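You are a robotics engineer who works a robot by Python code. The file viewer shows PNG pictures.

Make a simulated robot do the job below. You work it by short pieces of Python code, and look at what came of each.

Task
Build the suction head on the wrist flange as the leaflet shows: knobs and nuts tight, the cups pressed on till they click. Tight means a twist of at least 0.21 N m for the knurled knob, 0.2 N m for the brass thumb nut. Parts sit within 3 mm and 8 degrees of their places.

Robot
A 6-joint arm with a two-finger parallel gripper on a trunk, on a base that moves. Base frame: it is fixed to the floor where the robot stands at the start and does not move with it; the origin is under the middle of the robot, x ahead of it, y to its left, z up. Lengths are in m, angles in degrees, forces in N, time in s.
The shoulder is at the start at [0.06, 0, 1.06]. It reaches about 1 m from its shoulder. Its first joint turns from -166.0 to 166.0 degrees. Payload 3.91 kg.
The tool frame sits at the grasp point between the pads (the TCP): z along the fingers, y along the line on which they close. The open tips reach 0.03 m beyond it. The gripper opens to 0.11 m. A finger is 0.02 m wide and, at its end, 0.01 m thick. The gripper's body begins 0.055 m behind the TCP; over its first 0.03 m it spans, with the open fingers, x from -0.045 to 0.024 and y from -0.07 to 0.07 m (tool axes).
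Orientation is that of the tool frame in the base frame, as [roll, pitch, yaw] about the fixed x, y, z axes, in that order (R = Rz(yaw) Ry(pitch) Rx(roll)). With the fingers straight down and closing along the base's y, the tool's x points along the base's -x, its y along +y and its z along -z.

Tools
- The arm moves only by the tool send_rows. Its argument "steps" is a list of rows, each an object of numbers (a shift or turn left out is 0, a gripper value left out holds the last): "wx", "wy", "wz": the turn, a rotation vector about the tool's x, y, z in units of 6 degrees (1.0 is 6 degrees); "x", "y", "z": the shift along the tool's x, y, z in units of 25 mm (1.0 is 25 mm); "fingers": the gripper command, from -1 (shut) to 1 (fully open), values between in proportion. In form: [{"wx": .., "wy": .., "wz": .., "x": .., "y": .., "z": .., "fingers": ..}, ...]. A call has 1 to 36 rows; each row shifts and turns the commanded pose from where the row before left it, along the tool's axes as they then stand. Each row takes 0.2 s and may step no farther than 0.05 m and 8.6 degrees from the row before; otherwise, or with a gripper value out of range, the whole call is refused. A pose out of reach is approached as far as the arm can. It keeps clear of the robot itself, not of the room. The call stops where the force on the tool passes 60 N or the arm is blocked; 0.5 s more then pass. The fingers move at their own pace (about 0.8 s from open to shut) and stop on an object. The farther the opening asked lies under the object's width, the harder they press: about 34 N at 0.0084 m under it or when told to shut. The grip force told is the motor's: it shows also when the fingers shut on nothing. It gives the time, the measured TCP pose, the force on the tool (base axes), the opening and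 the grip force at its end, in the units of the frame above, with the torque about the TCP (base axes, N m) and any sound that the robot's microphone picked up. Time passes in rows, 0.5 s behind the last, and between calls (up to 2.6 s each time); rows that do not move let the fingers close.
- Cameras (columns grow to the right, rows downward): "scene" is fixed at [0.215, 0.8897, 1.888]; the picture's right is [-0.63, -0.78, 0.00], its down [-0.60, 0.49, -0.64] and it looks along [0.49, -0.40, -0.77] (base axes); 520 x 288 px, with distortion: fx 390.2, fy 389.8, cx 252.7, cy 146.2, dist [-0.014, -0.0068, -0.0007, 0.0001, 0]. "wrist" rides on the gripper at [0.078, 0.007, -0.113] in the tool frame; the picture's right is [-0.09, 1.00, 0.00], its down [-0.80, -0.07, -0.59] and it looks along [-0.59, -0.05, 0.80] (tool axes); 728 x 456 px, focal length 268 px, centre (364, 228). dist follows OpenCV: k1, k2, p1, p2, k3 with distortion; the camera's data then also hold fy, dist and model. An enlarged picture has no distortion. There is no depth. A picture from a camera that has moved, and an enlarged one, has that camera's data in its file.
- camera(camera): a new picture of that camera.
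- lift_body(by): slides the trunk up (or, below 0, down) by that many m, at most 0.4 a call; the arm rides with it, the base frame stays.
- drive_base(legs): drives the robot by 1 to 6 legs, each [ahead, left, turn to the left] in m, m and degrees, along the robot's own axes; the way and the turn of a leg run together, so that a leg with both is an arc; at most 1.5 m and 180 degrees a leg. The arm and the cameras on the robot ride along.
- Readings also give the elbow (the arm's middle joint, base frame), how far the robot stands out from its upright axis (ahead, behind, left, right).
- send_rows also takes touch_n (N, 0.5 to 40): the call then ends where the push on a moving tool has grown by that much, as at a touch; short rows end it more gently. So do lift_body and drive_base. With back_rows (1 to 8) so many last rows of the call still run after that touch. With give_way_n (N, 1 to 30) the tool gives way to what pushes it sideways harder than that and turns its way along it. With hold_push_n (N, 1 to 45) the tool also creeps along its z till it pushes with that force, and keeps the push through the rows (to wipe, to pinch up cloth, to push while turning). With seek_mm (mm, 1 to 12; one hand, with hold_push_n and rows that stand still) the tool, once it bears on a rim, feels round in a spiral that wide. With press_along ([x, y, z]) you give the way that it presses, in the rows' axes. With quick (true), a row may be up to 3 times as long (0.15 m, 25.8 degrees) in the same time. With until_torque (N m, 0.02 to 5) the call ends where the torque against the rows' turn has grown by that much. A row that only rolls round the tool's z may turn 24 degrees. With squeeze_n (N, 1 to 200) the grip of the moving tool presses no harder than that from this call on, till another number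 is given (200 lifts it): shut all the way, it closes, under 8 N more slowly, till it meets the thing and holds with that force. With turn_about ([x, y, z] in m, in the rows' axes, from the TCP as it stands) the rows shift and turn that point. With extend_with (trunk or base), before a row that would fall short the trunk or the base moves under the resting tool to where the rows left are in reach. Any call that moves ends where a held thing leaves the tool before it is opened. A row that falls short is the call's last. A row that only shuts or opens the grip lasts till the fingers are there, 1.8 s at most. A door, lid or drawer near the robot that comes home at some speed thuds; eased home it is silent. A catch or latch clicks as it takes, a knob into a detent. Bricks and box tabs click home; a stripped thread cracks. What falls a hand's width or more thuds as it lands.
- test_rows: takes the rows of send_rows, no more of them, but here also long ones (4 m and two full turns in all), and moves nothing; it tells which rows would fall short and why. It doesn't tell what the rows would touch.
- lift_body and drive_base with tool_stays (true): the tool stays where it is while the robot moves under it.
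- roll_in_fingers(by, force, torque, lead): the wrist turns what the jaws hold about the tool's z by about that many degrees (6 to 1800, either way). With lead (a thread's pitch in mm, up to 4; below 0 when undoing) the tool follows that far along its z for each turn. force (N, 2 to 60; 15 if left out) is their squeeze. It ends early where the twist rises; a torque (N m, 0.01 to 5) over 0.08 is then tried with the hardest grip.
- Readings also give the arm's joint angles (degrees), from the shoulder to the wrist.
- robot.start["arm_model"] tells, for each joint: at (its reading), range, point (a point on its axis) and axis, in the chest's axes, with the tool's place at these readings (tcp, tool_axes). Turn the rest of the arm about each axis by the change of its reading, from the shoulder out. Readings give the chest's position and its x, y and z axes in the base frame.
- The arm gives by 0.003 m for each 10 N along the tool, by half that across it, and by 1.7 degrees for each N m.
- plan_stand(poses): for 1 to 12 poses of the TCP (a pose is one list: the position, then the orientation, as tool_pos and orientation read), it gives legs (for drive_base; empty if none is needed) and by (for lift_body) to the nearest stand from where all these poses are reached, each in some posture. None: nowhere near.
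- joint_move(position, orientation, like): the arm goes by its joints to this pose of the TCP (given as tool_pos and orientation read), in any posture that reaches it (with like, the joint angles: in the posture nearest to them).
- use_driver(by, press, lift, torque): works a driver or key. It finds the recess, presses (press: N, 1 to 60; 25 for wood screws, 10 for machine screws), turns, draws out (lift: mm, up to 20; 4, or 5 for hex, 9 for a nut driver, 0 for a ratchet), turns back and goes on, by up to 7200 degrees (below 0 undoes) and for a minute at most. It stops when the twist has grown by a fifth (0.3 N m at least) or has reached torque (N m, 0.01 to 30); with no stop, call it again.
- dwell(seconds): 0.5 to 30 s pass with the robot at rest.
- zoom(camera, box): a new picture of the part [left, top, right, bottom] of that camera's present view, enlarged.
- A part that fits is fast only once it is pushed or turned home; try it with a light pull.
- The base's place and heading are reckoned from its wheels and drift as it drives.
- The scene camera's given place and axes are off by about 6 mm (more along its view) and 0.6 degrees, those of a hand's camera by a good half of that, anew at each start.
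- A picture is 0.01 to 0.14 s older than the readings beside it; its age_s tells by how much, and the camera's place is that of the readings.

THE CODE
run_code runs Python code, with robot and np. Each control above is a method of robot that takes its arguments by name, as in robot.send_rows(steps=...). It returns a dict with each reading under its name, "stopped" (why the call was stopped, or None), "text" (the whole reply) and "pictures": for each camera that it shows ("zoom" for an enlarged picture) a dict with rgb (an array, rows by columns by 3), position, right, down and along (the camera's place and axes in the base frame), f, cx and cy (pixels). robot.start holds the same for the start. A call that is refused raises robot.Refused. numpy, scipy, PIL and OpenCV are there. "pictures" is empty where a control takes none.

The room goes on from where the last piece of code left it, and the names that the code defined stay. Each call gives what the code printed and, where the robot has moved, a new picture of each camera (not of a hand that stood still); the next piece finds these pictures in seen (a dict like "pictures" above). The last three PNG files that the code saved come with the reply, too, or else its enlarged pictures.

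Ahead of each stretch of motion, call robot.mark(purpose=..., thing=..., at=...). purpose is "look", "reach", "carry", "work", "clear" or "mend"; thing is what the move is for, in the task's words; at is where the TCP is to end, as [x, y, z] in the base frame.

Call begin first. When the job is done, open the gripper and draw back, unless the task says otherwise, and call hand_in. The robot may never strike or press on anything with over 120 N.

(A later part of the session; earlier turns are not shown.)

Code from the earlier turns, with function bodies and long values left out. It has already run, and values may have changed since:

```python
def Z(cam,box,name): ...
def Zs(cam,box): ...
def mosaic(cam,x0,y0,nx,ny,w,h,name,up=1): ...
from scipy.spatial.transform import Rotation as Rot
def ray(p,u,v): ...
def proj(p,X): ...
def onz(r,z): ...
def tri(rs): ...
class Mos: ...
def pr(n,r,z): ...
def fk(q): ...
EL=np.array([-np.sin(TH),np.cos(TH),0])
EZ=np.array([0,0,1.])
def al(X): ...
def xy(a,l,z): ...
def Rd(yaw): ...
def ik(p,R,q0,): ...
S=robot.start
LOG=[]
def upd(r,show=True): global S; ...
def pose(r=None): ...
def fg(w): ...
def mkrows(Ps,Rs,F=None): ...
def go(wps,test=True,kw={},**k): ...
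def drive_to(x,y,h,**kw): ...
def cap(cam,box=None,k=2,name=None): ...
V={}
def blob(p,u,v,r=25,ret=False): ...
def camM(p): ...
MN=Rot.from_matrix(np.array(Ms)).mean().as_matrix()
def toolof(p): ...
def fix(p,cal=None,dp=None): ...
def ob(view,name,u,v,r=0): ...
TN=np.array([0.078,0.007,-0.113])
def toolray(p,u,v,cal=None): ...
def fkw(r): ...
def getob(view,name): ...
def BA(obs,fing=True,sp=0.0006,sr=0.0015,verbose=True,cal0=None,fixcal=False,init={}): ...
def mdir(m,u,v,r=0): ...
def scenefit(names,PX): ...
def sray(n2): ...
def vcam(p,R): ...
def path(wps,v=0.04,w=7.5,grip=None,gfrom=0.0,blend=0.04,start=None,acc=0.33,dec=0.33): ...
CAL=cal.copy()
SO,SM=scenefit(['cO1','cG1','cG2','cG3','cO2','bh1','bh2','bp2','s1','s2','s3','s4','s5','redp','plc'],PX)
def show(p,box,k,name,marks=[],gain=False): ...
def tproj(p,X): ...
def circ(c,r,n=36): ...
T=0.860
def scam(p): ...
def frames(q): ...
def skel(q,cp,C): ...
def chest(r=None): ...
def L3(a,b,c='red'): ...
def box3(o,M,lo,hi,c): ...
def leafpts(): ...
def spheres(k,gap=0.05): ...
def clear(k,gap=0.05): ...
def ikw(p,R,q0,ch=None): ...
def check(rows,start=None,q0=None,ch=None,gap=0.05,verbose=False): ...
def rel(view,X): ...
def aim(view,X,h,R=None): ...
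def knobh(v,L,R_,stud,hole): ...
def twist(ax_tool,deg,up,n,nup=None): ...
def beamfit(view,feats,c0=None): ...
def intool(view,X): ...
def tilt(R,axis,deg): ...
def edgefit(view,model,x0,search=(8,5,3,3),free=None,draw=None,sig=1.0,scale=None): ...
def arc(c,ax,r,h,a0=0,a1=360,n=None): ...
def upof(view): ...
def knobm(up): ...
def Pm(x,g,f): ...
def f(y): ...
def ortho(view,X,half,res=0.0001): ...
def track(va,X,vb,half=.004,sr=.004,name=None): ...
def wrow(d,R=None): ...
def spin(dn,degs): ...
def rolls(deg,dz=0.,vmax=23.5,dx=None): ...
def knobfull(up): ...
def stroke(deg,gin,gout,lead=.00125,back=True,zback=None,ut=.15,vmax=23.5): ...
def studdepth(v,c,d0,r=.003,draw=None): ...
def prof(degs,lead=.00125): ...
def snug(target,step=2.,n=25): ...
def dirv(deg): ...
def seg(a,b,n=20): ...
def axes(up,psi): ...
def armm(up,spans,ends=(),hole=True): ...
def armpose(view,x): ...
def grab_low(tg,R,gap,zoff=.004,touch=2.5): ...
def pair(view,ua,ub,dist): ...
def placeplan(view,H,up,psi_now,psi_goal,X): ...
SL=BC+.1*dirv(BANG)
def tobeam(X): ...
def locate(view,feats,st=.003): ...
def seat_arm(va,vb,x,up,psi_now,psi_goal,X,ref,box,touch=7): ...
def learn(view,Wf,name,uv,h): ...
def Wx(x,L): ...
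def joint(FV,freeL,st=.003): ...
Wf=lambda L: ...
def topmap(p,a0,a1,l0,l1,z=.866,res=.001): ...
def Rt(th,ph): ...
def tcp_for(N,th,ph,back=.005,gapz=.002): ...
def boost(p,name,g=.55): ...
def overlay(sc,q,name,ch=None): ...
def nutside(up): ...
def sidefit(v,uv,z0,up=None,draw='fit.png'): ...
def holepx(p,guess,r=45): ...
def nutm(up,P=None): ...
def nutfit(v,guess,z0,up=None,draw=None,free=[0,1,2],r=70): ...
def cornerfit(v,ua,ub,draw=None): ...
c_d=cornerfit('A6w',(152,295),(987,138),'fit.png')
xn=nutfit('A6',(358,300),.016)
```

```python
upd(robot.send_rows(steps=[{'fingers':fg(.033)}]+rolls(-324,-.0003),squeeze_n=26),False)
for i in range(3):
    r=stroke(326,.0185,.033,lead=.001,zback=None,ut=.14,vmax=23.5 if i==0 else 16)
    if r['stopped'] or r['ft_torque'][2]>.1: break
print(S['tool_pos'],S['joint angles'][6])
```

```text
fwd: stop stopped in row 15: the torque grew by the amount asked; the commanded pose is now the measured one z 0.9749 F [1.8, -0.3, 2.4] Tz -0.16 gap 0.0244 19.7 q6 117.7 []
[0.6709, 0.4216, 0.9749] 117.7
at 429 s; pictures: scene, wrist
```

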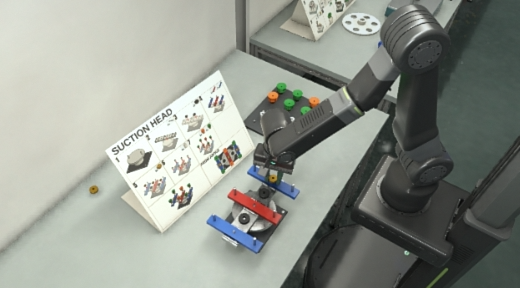

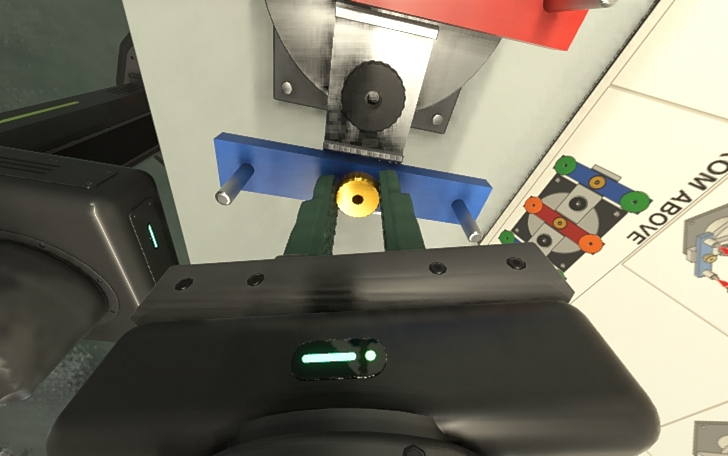

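```python
upd(robot.send_rows(steps=[{'fingers':-1}],squeeze_n=200))
snug(.28,2.5,12)
```

```text
t 429.8 stop None pos [0.6709, 0.4216, 0.9749] ori [-180.0, 0.3, 122.6] F [2.8, 0.5, 1.2] Tq [-0.05, 0.04, -0.18] gap 0.0241 33.1 q [-43.8, 29.4, 0.0, 102.5, -0.2, 48.1, 117.5]
  > mean force: [1.77, -0.37, 1.97]
  > joints allow a turn about the tool's z of: [50.0, -290.0]
119.6 0.19 [1.0, 0.0, 1.3] []
122.0 0.24 [1.1, 0.1, 1.6] []
124.0 0.24 [0.7, 0.0, 1.5] []
126.7 0.27 [1.2, 0.4, 1.5] []
129.2 0.31 [1.3, 2.1, 1.9] []
at 432 s; pictures: scene, wrist
```

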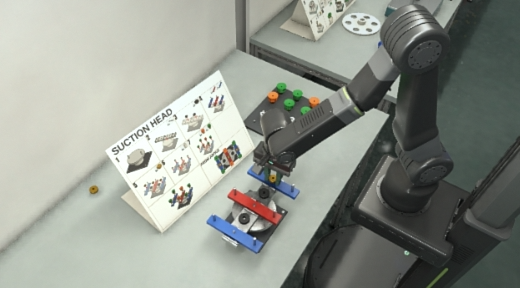

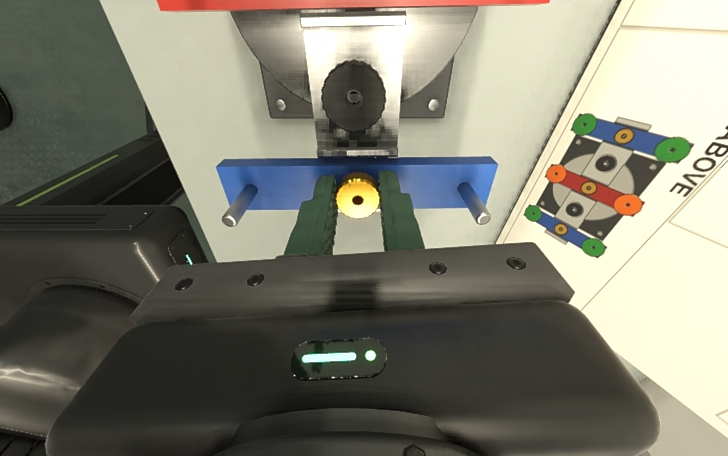

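```python
V['A7w']=cap('wrist',[170,90,550,260],3,'aw.png');V['A7']=cap('wrist',[298,150,418,225],6)
xn=nutfit('A7',(358,300),.016)
p_=cap('wrist',[0,0,240,300],3);boost(p_,'f1.png',.5)
```

```text
fit [-0.0009 -0.      0.017   0.      0.      0.0033  0.012   0.0128  0.0012  0.0093] sd [0.0001 0.     0.0001] n 191 / 212 med 0.46
nut top in tool [-0.0009 -0.      0.017 ] world [0.7653 0.2075 0.9595]
at 432 s; pictures: aw.png, f1.png
```

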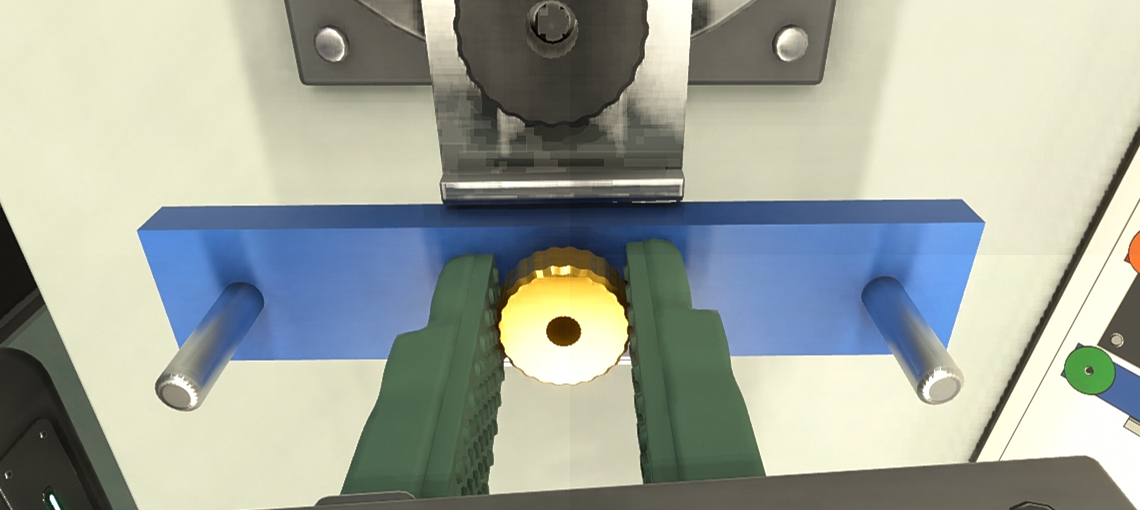

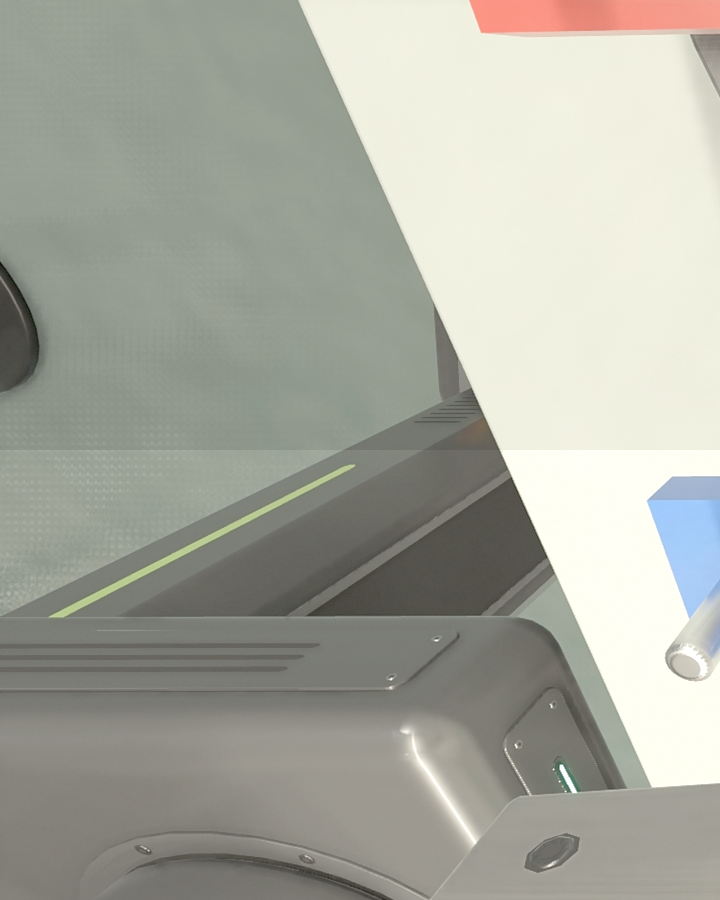

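```python
c_d=cornerfit('A7w',(138,230),(985,222))
print('arm top',intool('A7w',c_d),'gap under nut',intool('A7w',c_d)[2]-xn[2]-.015)
NL=xy(1.2335,.497,.875)
cp,C=chest();print(al(cp),S['robot x, y, heading'])
def chest_at(a,l,h=16.9,z=1.06):
    return xy(a,l,z),Rot.from_euler('z',h,degrees=True).as_matrix()
for a in (.385,.40):
  for l in (.30,.40,.48,.55):
    for z in (1.06,1.12):
      out=[]
      for th in (0,8):
        G,R_=tcp_for(NL,th,0,back=-.01 if th==0 else -.007,gapz=.002);R_=R_@Rot.from_euler('z',180,degrees=True).as_matrix()
        ch=chest_at(a,l,z=z);q,e=ikw(G,R_,[0,75,0,25,0,80,0],ch);c=clear(skel(q,*ch),.04)
        out.append('th%d e%.3f q3 %.0f L%.3f%s W%.3f%s'%(th,e,q[3],c[0][0],c[0][1][:2],c[1][0],c[1][1][:2]))
      print(a,l,z,' | '.join(out))
```

```text
fit [-0.0016 -0.0006  0.0327 -0.0079] sd [0. 0. 0. 0.] n 70 / 70 med 0.24
arm top [-0.0016 -0.0006  0.0327] gap under nut 0.0007149119958529543
[ 0.3655 -0.0195  1.0603] [0.3545, 0.0876, 16.4]
0.385 0.3 1.06 th0 e0.016 q3 2 L-0.001fo W0.017bo | th8 e0.000 q3 7 L0.005fo W0.014bo
0.385 0.3 1.12 th0 e0.016 q3 2 L0.001fo W0.017bo | th8 e0.000 q3 8 L0.007fo W0.014bo
0.385 0.4 1.06 th0 e0.003 q3 2 L0.015fo W0.006bo | th8 e0.000 q3 19 L0.022fo W0.014bo
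0.385 0.4 1.12 th0 e0.003 q3 2 L0.017fo W0.005bo | th8 e0.000 q3 19 L0.024fo W0.014bo
0.385 0.48 1.06 th0 e0.000 q3 3 L0.029fo W0.002bo | th8 e0.000 q3 22 L0.034fo W0.014bo
0.385 0.48 1.12 th0 e0.000 q3 3 L0.031fo W0.003bo | th8 e0.000 q3 22 L0.035fo W0.014bo
0.385 0.55 1.06 th0 e0.001 q3 2 L0.042fo W0.003bo | th8 e0.000 q3 21 L0.044fo W0.014bo
0.385 0.55 1.12 th0 e0.000 q3 2 L0.043fo W0.003bo | th8 e0.000 q3 21 L0.045fo W0.014bo
0.4 0.3 1.06 th0 e0.006 q3 2 L-0.003fo W0.008bo | th8 e0.000 q3 17 L0.007fo W0.014bo
0.4 0.3 1.12 th0 e0.006 q3 2 L-0.001fo W0.008bo | th8 e0.000 q3 17 L0.009fo W0.014bo
0.4 0.4 1.06 th0 e0.000 q3 10 L0.016fo W0.003bo | th8 e0.000 q3 26 L0.023fo W0.014bo
0.4 0.4 1.12 th0 e0.000 q3 10 L0.018fo W0.002bo | th8 e0.000 q3 26 L0.025fo W0.014bo
0.4 0.48 1.06 th0 e0.000 q3 14 L0.031fo W0.002bo | th8 e0.000 q3 28 L0.035fo W0.014bo
0.4 0.48 1.12 th0 e0.000 q3 14 L0.032fo W0.002bo | th8 e0.000 q3 28 L0.036fo W0.014bo
0.4 0.55 1.06 th0 e0.000 q3 13 L0.044fo W0.002bo | th8 e0.000 q3 27 L0.045fo W0.014bo
0.4 0.55 1.12 th0 e0.000 q3 13 L0.044fo W0.002bo | th8 e0.000 q3 28 L0.045fo W0.014bo
at 432 s; pictures: none, as the robot has not moved
```

```python
def fakeview(pos,ori):
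    R=Rot.from_euler('xyz',ori,degrees=True).as_matrix();M=R@Rot.from_rotvec(CAL[3:]).as_matrix()@MN
    return dict(position=np.array(pos)+R@(TN+CAL[:3]),right=M[:,0],down=M[:,1],along=M[:,2],f=268.,cx=364.,cy=228.)
fv=fakeview([0.6708,0.4212,0.9768],[179.9,0.1,78.8])
for uv in [(137,245),(106,236),(167,255),(133,224),(140,266)]: print(uv,al(onz(ray(fv,*uv),.015)))
print('scene cam',al(SO))
print([ (l['t'],l['robot x, y, heading']) for i,l in enumerate(LOG) if i==0 or abs(np.array(l['robot x, y, heading'])-LOG[i-1]['robot x, y, heading']).max()>.12 or abs(np.array(l['robot x, y, heading'])-LOG[i-1]['robot x, y, heading'])[:2].max()>.01])
```

```text
(137, 245) [-0.6745  0.1543  0.015 ]
(106, 236) [-0.7477  0.274   0.015 ]
(167, 255) [-0.6082  0.0266  0.015 ]
(133, 224) [-0.5603  0.241   0.015 ]
(140, 266) [-0.8081  0.0593  0.015 ]
scene cam [0.4559 0.7959 1.8826]
[(2.7, [0.3544, 0.0875, 16.4])]
at 432 s; pictures: none, as the robot has not moved
```

```python
p0,R0_=pose()
SRtop=p0.copy()
robot.mark(purpose='clear',thing='brass thumb nut on the right stud',at=[float(p0[0]),float(p0[1]),1.05])
upd(robot.send_rows(steps=[{'fingers':fg(.036)}]),False)
go([(p0+[0,0,.03],None),(p0+[0,0,.075],Rd(150))],v=.025,grip=.042,gfrom=.5,blend=.01)
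robot.mark(purpose='reach',thing='brass thumb nut at the far left',at=[float(NL[0]),float(NL[1]),.892])
Bt=xy(.380,.50,0)
r=drive_to(Bt[0],Bt[1],16.9)
print(al(chest()[0]),al(pose()[0]))
V['D']=cap('wrist',None,2,'w.png');sa=cap('scene',None,2,'s.png')
```

```text
t 435.6 stop None pos [0.6705, 0.4221, 1.051] ori [-179.9, -0.3, 150.1] F [0.5, -0.6, 0.2] Tq [0.01, 0.01, 0.01] gap 0.0424 0.0 q [-43.8, 22.2, 0.0, 97.4, 0.2, 60.4, 90.2]
  > joints allow a turn about the tool's z of: [80.0, -260.0]
t 438.9 stop None pos [0.5328, 0.927, 1.0507] ori [-180.0, -0.2, 150.1] F [-0.1, -0.1, -0.8] Tq [-0.01, 0.01, 0.0] gap 0.0424 0.1 q [-43.7, 22.3, 0.0, 97.3, 0.2, 60.5, 90.2]
[0.2178, 0.5878, 16.6] [0.2193, 0.5893, 1.0594]
[0.3811 0.5001 1.0594] [0.7793 0.7321 1.0507]
at 439 s; pictures: scene, wrist, w.png, s.png
```

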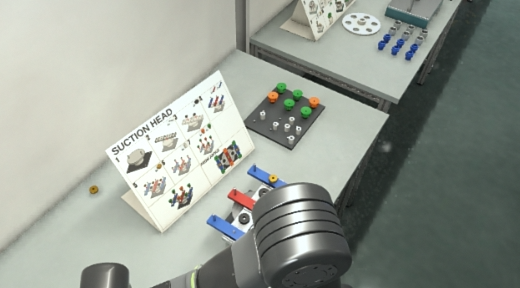

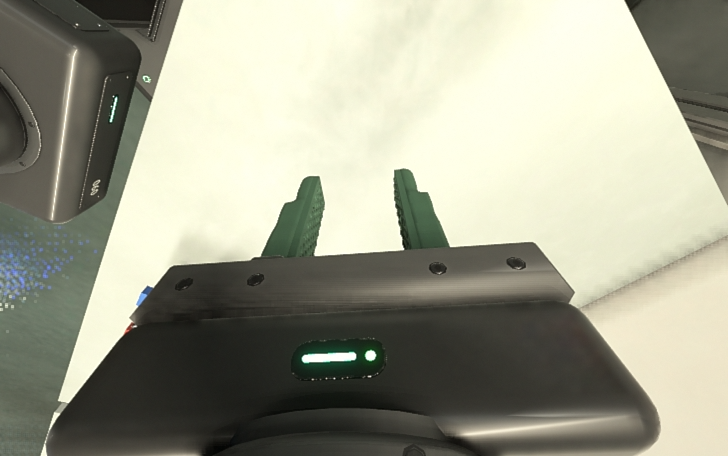

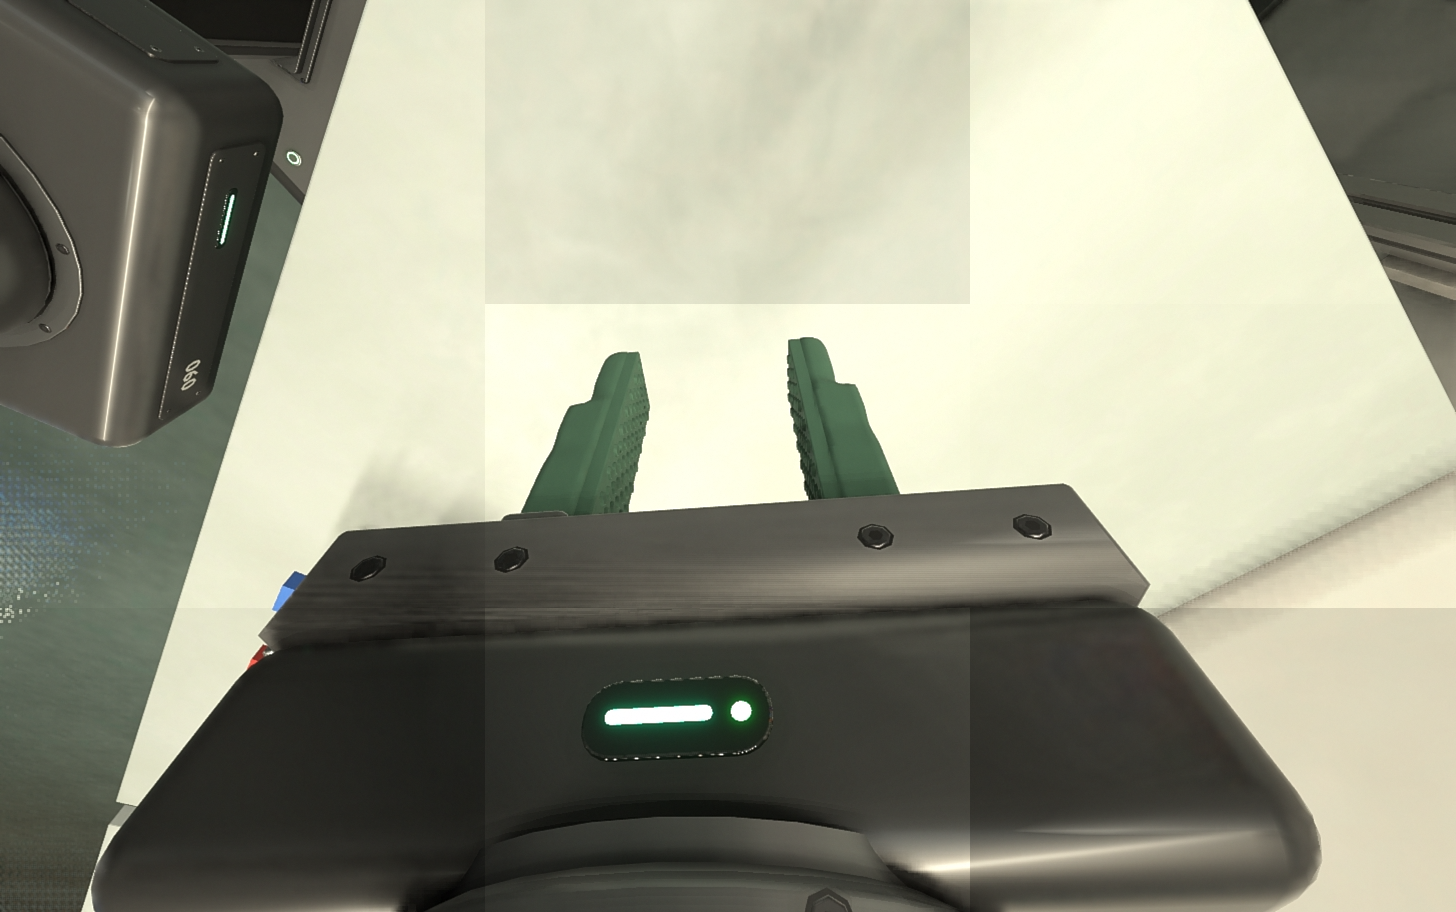

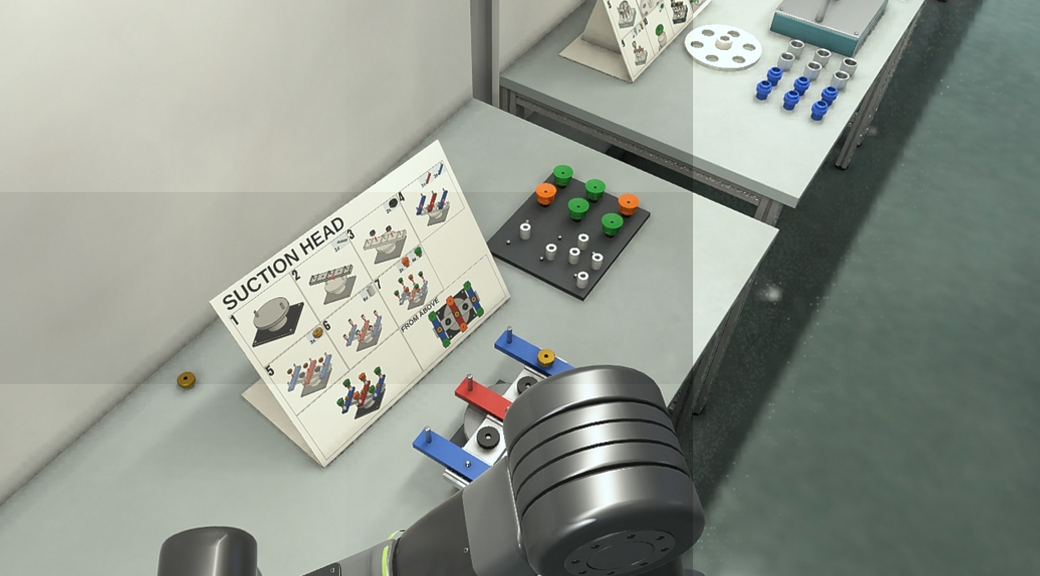

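```python
wd=fix(V['D'])
for uv in [(366,0),(300,205),(215,480),(116,802)]: print('front edge',al(onz(ray(wd,*uv),T)))
for uv in [(1160,617),(1455,470)]: print('wall',al(onz(ray(wd,*uv),T)))
for uv in [(1248,0),(1450,400)]: print('left edge',al(onz(ray(wd,*uv),T)))
p1=cap('scene',[330,60,520,288],4);boost(p1,'f1.png',.6)
p2=cap('scene',[235,0,480,115],5,'f2.png')
```

```text
front edge [0.5977 0.7138 0.86  ]
front edge [0.5954 0.6078 0.86  ]
front edge [0.5922 0.3701 0.86  ]
front edge [ 0.5834 -0.3434  0.86  ]
wall [1.2929 0.7172 0.86  ]
wall [1.292  0.9314 0.86  ]
left edge [0.8979 0.9501 0.86  ]
left edge [1.2166 0.9461 0.86  ]
at 439 s; pictures: f1.png, f2.png
```

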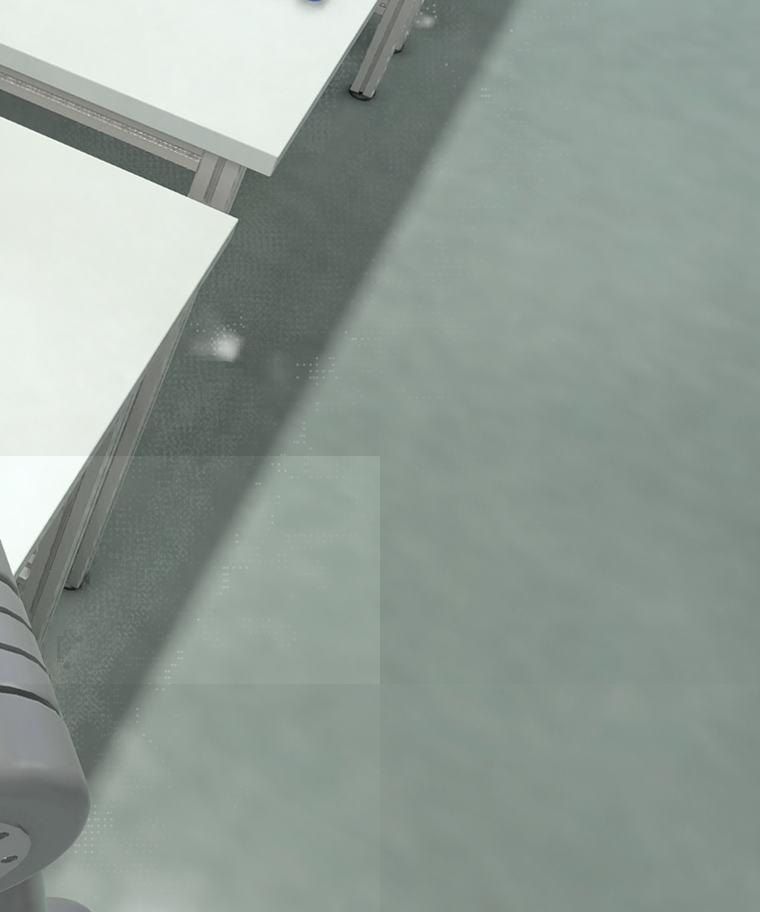

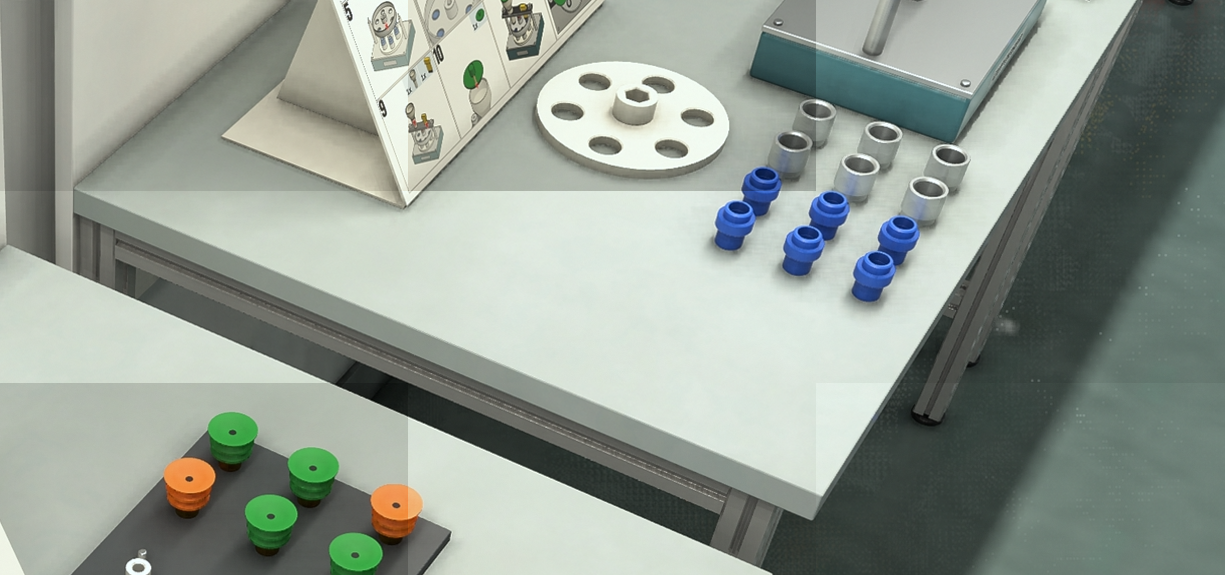

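```python
OFF=xy(.0045,-.008,0)
NLc=NL+OFF
RL=tilt(Rd(197),EL,-7);print(al(RL[:,2]))
GL=np.array([NLc[0],NLc[1],.8745])-RL@np.array([0,0,.018])
hovL=GL-RL[:,2]*.05
wps=[(xy(1.12,.62,1.02),tilt(Rd(190),EL,-5)),(hovL+xy(-.006,.02,.02),RL),(hovL,RL)]
st,q=check(path(wps,blend=.03),gap=.042)
check(path([(GL,RL)],start=st,v=.02),start=st,q0=q,gap=.042)
print(robot.test_rows(steps=path(wps+[(GL,RL)]))['text'])
```

```text
[ 0.1219  0.     -0.9925]
rows 17 leaf/wall/table [(0.025, 'cam', 15), (0.02, 'body', 16), (0.131, 'body', 16)] ik 0.0 dq 7.7 q [-4. 76.  0. 17. -0. 80.  4.]
rows 6 leaf/wall/table [(0.027, 'cam', 0), (0.014, 'body', 4), (0.082, 'body', 5)] ik 0.0 dq 1.2 q [-4. 80.  0. 16. -0. 77.  4.]
every row is in reach
at 439 s; pictures: scene, wrist
```

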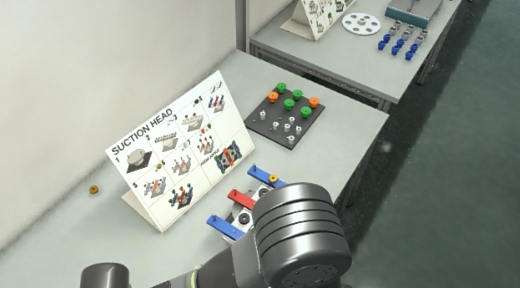

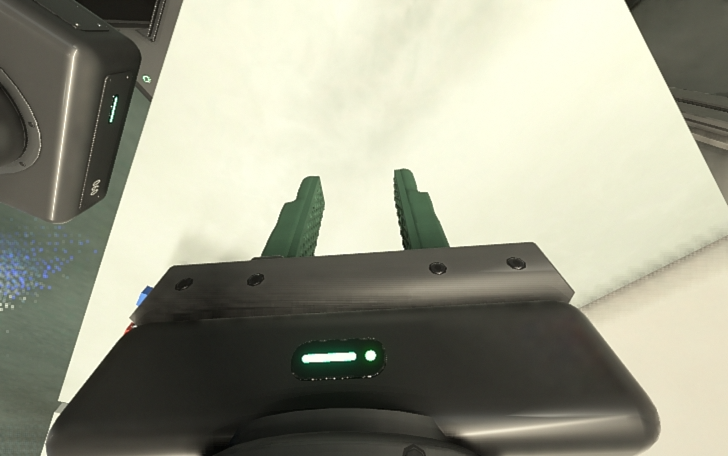

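```python
RL=tilt(Rd(192),EL,-7)
wps=[(xy(1.10,.63,1.02),tilt(Rd(185),EL,-5)),(xy(1.205,.545,.965),RL)]
st,q=check(path(wps,blend=.03),gap=.042)
go(wps,blend=.03)
V['E']=cap('wrist',None,2,'w.png')
```

```text
rows 15 leaf/wall/table [(0.061, 'body', 11), (0.045, 'body', 14), (0.139, 'upper', 0)] ik 0.0 dq 7.5 q [-9. 70.  0. 27. -1. 77. 14.]
t 443.1 stop None pos [0.9937, 0.8744, 0.9645] ori [179.6, 6.6, -168.2] F [-0.1, 0.0, -0.1] Tq [0.02, -0.02, 0.0] gap 0.0424 0.2 q [-9.0, 69.5, 0.0, 26.7, -1.2, 77.0, 14.0]
  > joints allow a turn about the tool's z of: [150.0, -180.0]
at 443 s; pictures: scene, wrist, w.png
```

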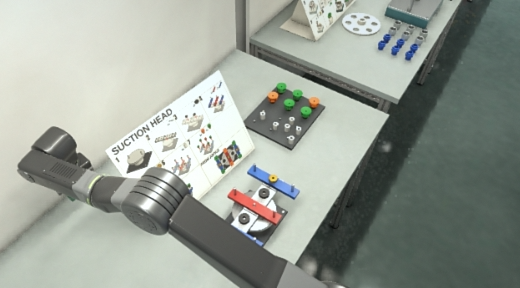

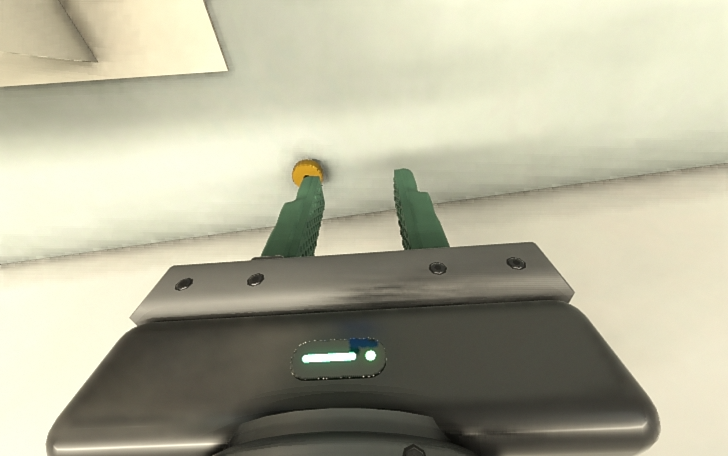

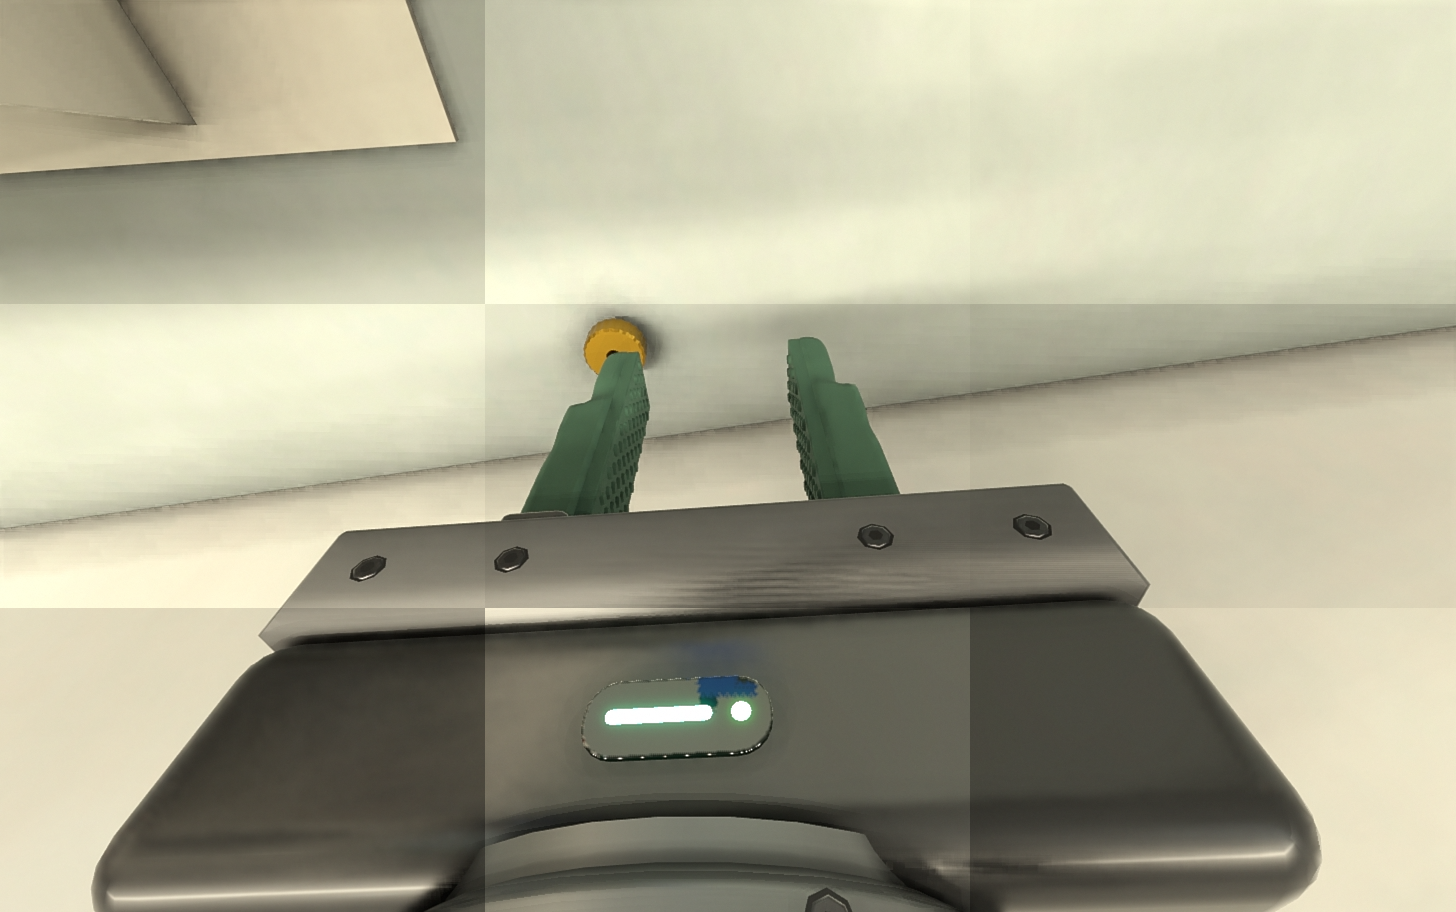

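```python
we=fix(V['E'])
NLc=onz(ray(we,613,356),.8745);print('nut',al(NLc))
for uv in [(0,527),(700,431),(1455,327)]: print('wall',al(onz(ray(we,*uv),T)))
print('leaflet base corner',al(onz(ray(we,456,141),T)),'was (1.1475,.47)')
```

```text
nut [1.2312 0.499  0.8745]
wall [1.2855 0.1069 0.86  ]
wall [1.2908 0.5234 0.86  ]
wall [1.295  0.8693 0.86  ]
leaflet base corner [1.1479 0.4688 0.86  ] was (1.1475,.47)
at 443 s; pictures: none, as the robot has not moved
```

```python
OFF=xy(.002,-.001,0)
RL=tilt(Rd(195),EL,-4)
GL=rel('E',NLc-RL@np.array([0,0,.0175]))
wps=[(GL-RL[:,2]*.035,RL),(GL-RL[:,2]*.018,RL)]
st,q=check(path(wps,blend=.012,v=.02),gap=.042);check(path([(GL,RL)],start=st,v=.02),start=st,q0=q,gap=.042)
go(wps,blend=.012,v=.02)
V['E1']=cap('wrist',[298,140,418,215],6,'n3.png')
xn=nutfit('E1',(355,280),.036,draw='fit.png')
```

```text
rows 7 leaf/wall/table [(0.037, 'cam', 3), (0.014, 'body', 5), (0.1, 'body', 6)] ik 0.0 dq 3.9 q [-5. 79.  0. 14. -0. 82.  7.]
rows 3 leaf/wall/table [(0.039, 'fore', 1), (0.013, 'body', 1), (0.082, 'body', 2)] ik 0.0 dq 0.8 q [-5. 81.  0. 14. -0. 81.  7.]
t 444.7 stop None pos [1.0311, 0.8298, 0.9113] ori [179.5, 4.2, -165.1] F [-1.1, 0.0, -0.2] Tq [-0.01, 0.01, 0.0] gap 0.0424 0.0 q [-4.8, 79.1, 0.0, 14.8, -0.1, 81.7, 6.5]
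  > joints allow a turn about the tool's z of: [160.0, -170.0]
fit [-0.0016  0.0034  0.0372  0.      0.      0.0033  0.012   0.0128  0.0012  0.0093] sd [0.0001 0.     0.0002] n 199 / 212 med 0.63
nut top in tool [-0.0016  0.0034  0.0372] world [1.2334 0.4983 0.873 ]
at 445 s; pictures: scene, wrist, n3.png, fit.png
```

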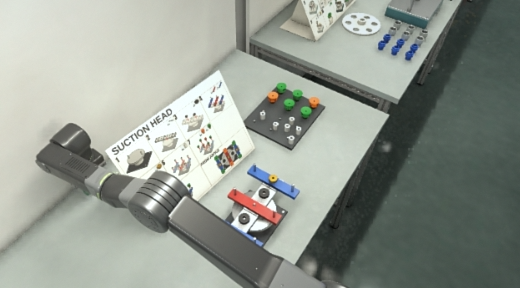

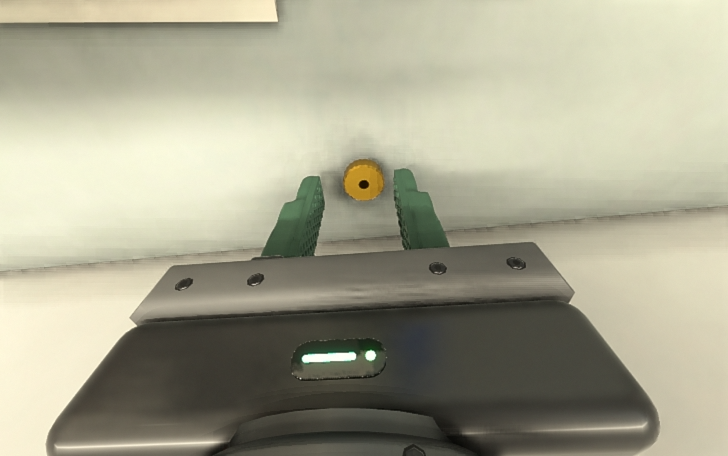

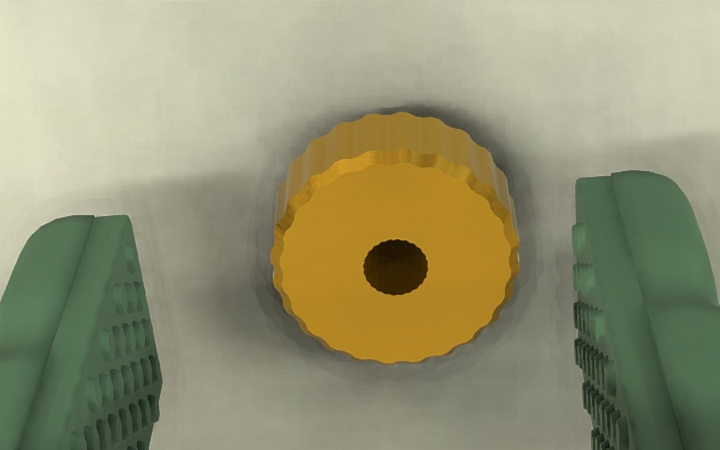

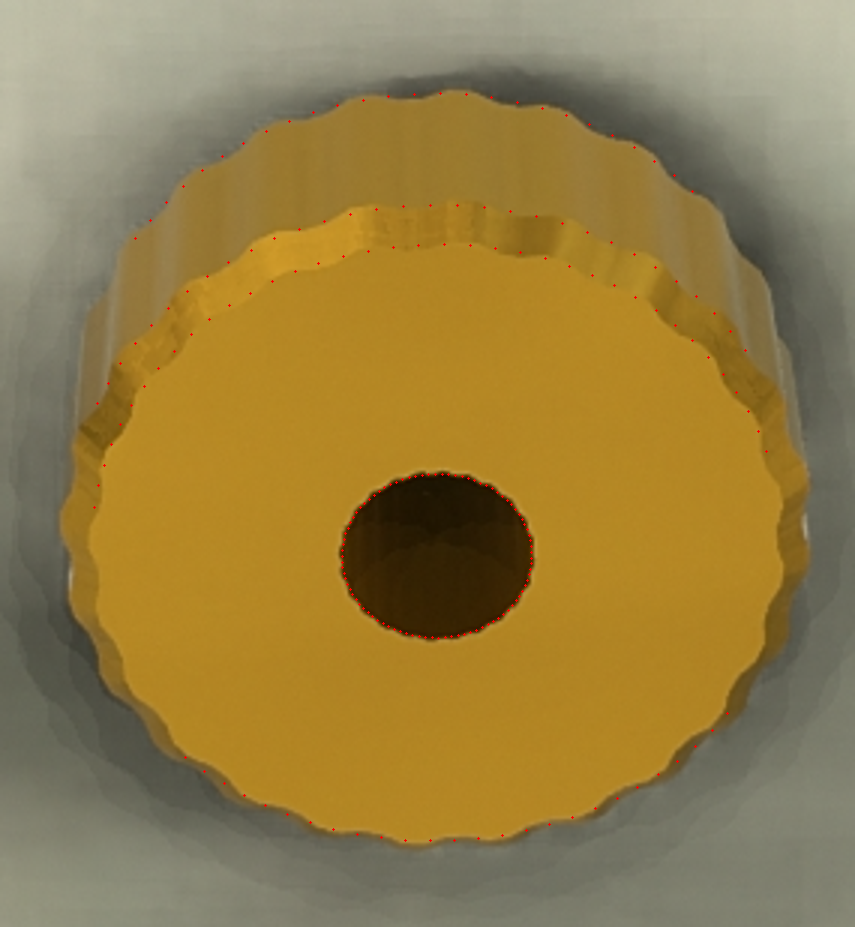

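```python
d=np.array([-.0008,.003,.0190])/.025
rows=[dict(x=d[0]*a_,y=d[1]*a_,z=d[2]*b_) for a_,b_ in ((.5,.2),(.5,.35),(0,.3),(0,.15))]
rows[2]['fingers']=fg(.035)
upd(robot.send_rows(steps=rows,squeeze_n=14))
V['E2']=cap('wrist',[298,150,418,225],6)
xn=nutfit('E2',(355,290),.018)
if abs(xn[0])<.003 and abs(xn[1])<.003 and .015<xn[2]<.0205:
    upd(robot.send_rows(steps=[{'fingers':-1}]))
    V['E3']=cap('wrist',[298,150,418,225],6,'n3.png')
    xn=nutfit('E3',(355,290),.018)
```

```text
t 446.1 stop None pos [1.0329, 0.836, 0.8899] ori [179.7, 4.2, -164.6] F [-0.3, 0.5, -0.2] Tq [0.02, 0.07, 0.0] gap 0.0354 0.0 q [-5.1, 80.9, 0.0, 13.9, -0.1, 80.8, 6.3]
  > joints allow a turn about the tool's z of: [160.0, -170.0]
fit [-0.0006 -0.0014  0.0178  0.      0.      0.0033  0.012   0.0128  0.0012  0.0093] sd [0.0001 0.     0.0001] n 187 / 212 med 0.53
nut top in tool [-0.0006 -0.0014  0.0178] world [1.2322 0.4985 0.874 ]
t 447.1 stop None pos [1.0334, 0.836, 0.8902] ori [179.7, 4.1, -164.7] F [0.8, 0.6, -0.7] Tq [-0.03, 0.0, 0.02] gap 0.0253 12.6 q [-5.1, 81.2, 0.0, 13.2, -0.2, 81.5, 6.3]
  > mean force: [0.27, 0.05, 0.22]
  > joints allow a turn about the tool's z of: [160.0, -170.0]
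fit [ 0.0001 -0.      0.0182  0.      0.      0.0033  0.012   0.0128  0.0012  0.0093] sd [0.0001 0.     0.0001] n 191 / 212 med 0.56
nut top in tool [ 0.0001 -0.      0.0182] world [1.2315 0.5001 0.8737]
at 447 s; pictures: scene, wrist, n3.png
```

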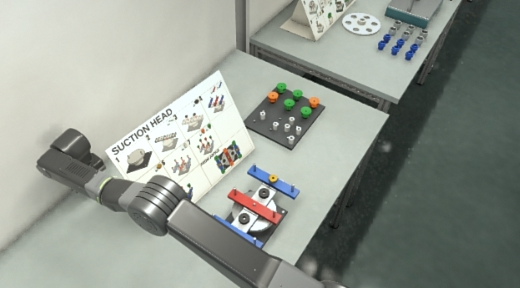

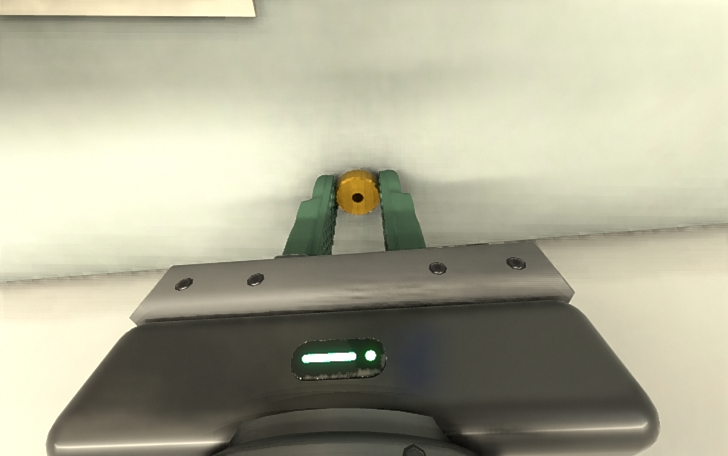

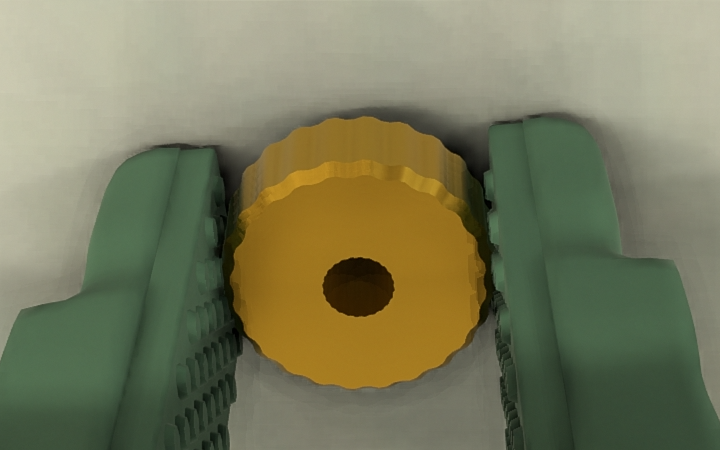

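```python
upN=upof('E3');print(upN)
p0,R0_=pose()
def Rlev(yaw,up):
    "tool orientation of that yaw at which the held axis up (tool axes) is vertical"
    R=Rd(yaw);u=R@up;ax=np.cross(u,EZ);return Rot.from_rotvec(ax/np.linalg.norm(ax)*np.arccos(u[2])).as_matrix()@R
Rg=Rlev(287,upN)
SLc=SL+xy(.002,0,0)
hov=np.array([SLc[0],SLc[1],.9498+.040+.015])-Rg@xn[:3]
wps=[(p0+xy(-.006,.006,.035),None),(xy(1.13,.60,.96),Rlev(200,upN)),(xy(.90,.57,1.015),Rlev(245,upN)),(hov,Rg)]
check(path(wps,v=.028,acc=.2,blend=.03),gap=.026)
robot.mark(purpose='carry',thing='brass thumb nut',at=[float(SLc[0]),float(SLc[1]),0.978])
r=go(wps,v=.028,acc=.2,blend=.03)
V['F']=cap('wrist',[298,125,418,235],6,'a.png')
V['Fw']=cap('wrist',[200,90,520,260],3,'aw.png')
```

```text
[-0.0688  0.0059 -0.9976]
rows 26 leaf/wall/table [(0.037, 'cam', 3), (0.012, 'body', 0), (0.084, 'body', 0)] ik 0.0 dq 9.0 q [   7.   17.    0.  109.    5.   55. -100.]
t 449.8 stop stopped in row 12: the held thing left the tool; the commanded pose is now the measured one pos [0.8731, 0.8889, 0.9679] ori [179.9, 4.3, -153.6] F [-0.6, 0.3, -0.4] Tq [-0.01, -0.03, -0.03] gap 0.0022 0.0 q [-14.4, 54.9, 0.0, 55.9, -0.3, 64.9, 4.9]
  > joints allow a turn about the tool's z of: [160.0, -170.0]
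  > stopped in row 12: the held thing left the tool; the commanded pose is now the measured one
STOPPED stopped in row 12: the held thing left the tool; the commanded pose is now the measured one
at 450 s; pictures: scene, wrist, a.png, aw.png
```

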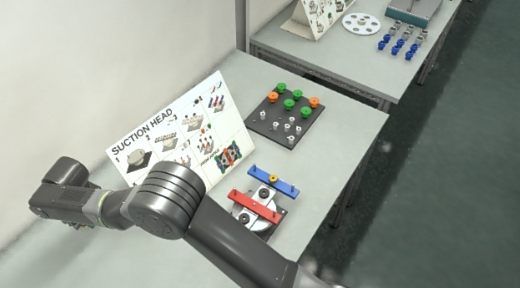

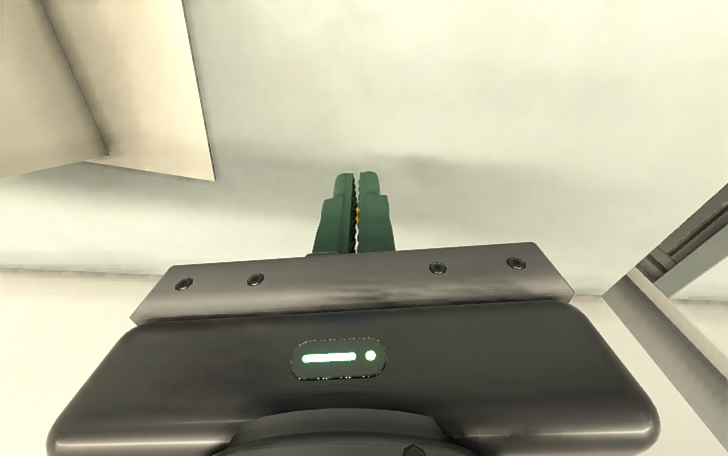

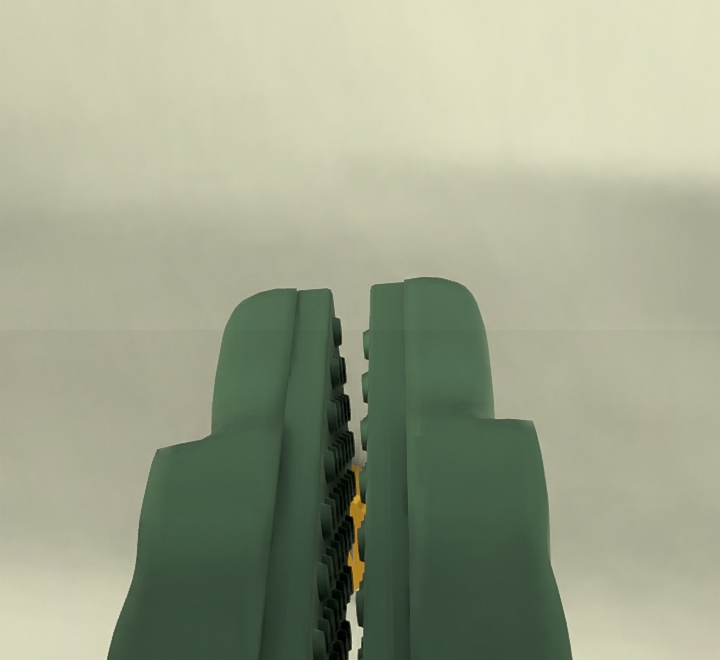

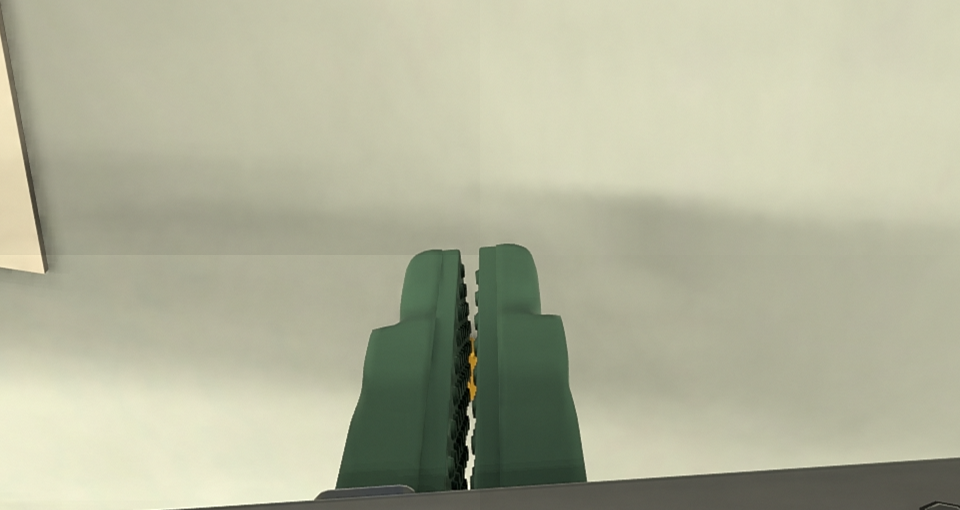

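```python
print(r['text'])
robot.mark(purpose='mend',thing='dropped brass thumb nut',at=[float(v) for v in onz(ray(fix(V['F']),358,528),.892)])
upd(robot.send_rows(steps=[{'fingers':fg(.05)}]))
V['G']=cap('wrist',[298,175,418,250],6,'n3.png')
print(al(onz(ray(fix(V['F']),358,528),.87)),al(pose()[0]))
```

```text
t: 449.8
tool_pos: [0.8731, 0.8889, 0.9679]
orientation: [179.9, 4.3, -153.6]
wrist_force: [-0.6, 0.3, -0.4]
ft_torque: [-0.01, -0.03, -0.03]
finger_gap: 0.0022
finger_force: 0.0
joint angles: [-14.4, 54.9, 0.0, 55.9, -0.3, 64.9, 4.9]
elbow: [0.5516, 0.7717, 1.3461]
joints allow a turn about the tool's z of: [160.0, -170.0]
trunk travel left (down, up): [-0.475, 0.065]
robot x, y, heading: [0.2179, 0.5879, 16.6]
stands out: [0.758, 0.28, 0.28, 0.28]
chest position: [0.2206, 0.5896, 1.0591]
chest axes: [[0.9581, 0.2864, -0.002], [-0.2864, 0.9581, -0.0006], [0.0018, 0.0012, 1.0]]
stopped in row 12: the held thing left the tool; the commanded pose is now the measured one
t 450.7 stop None pos [0.873, 0.8886, 0.9679] ori [179.9, 4.4, -153.6] F [-0.3, -0.4, -0.1] Tq [0.03, 0.0, 0.03] gap 0.0503 0.0 q [-14.4, 54.9, 0.0, 55.9, -0.3, 64.8, 4.8]
  > mean force: [-0.27, 0.06, 0.18]
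  > joints allow a turn about the tool's z of: [160.0, -170.0]
[1.1659 0.5987 0.87  ] [1.0936 0.5964 0.9679]
at 451 s; pictures: scene, wrist, n3.png
```

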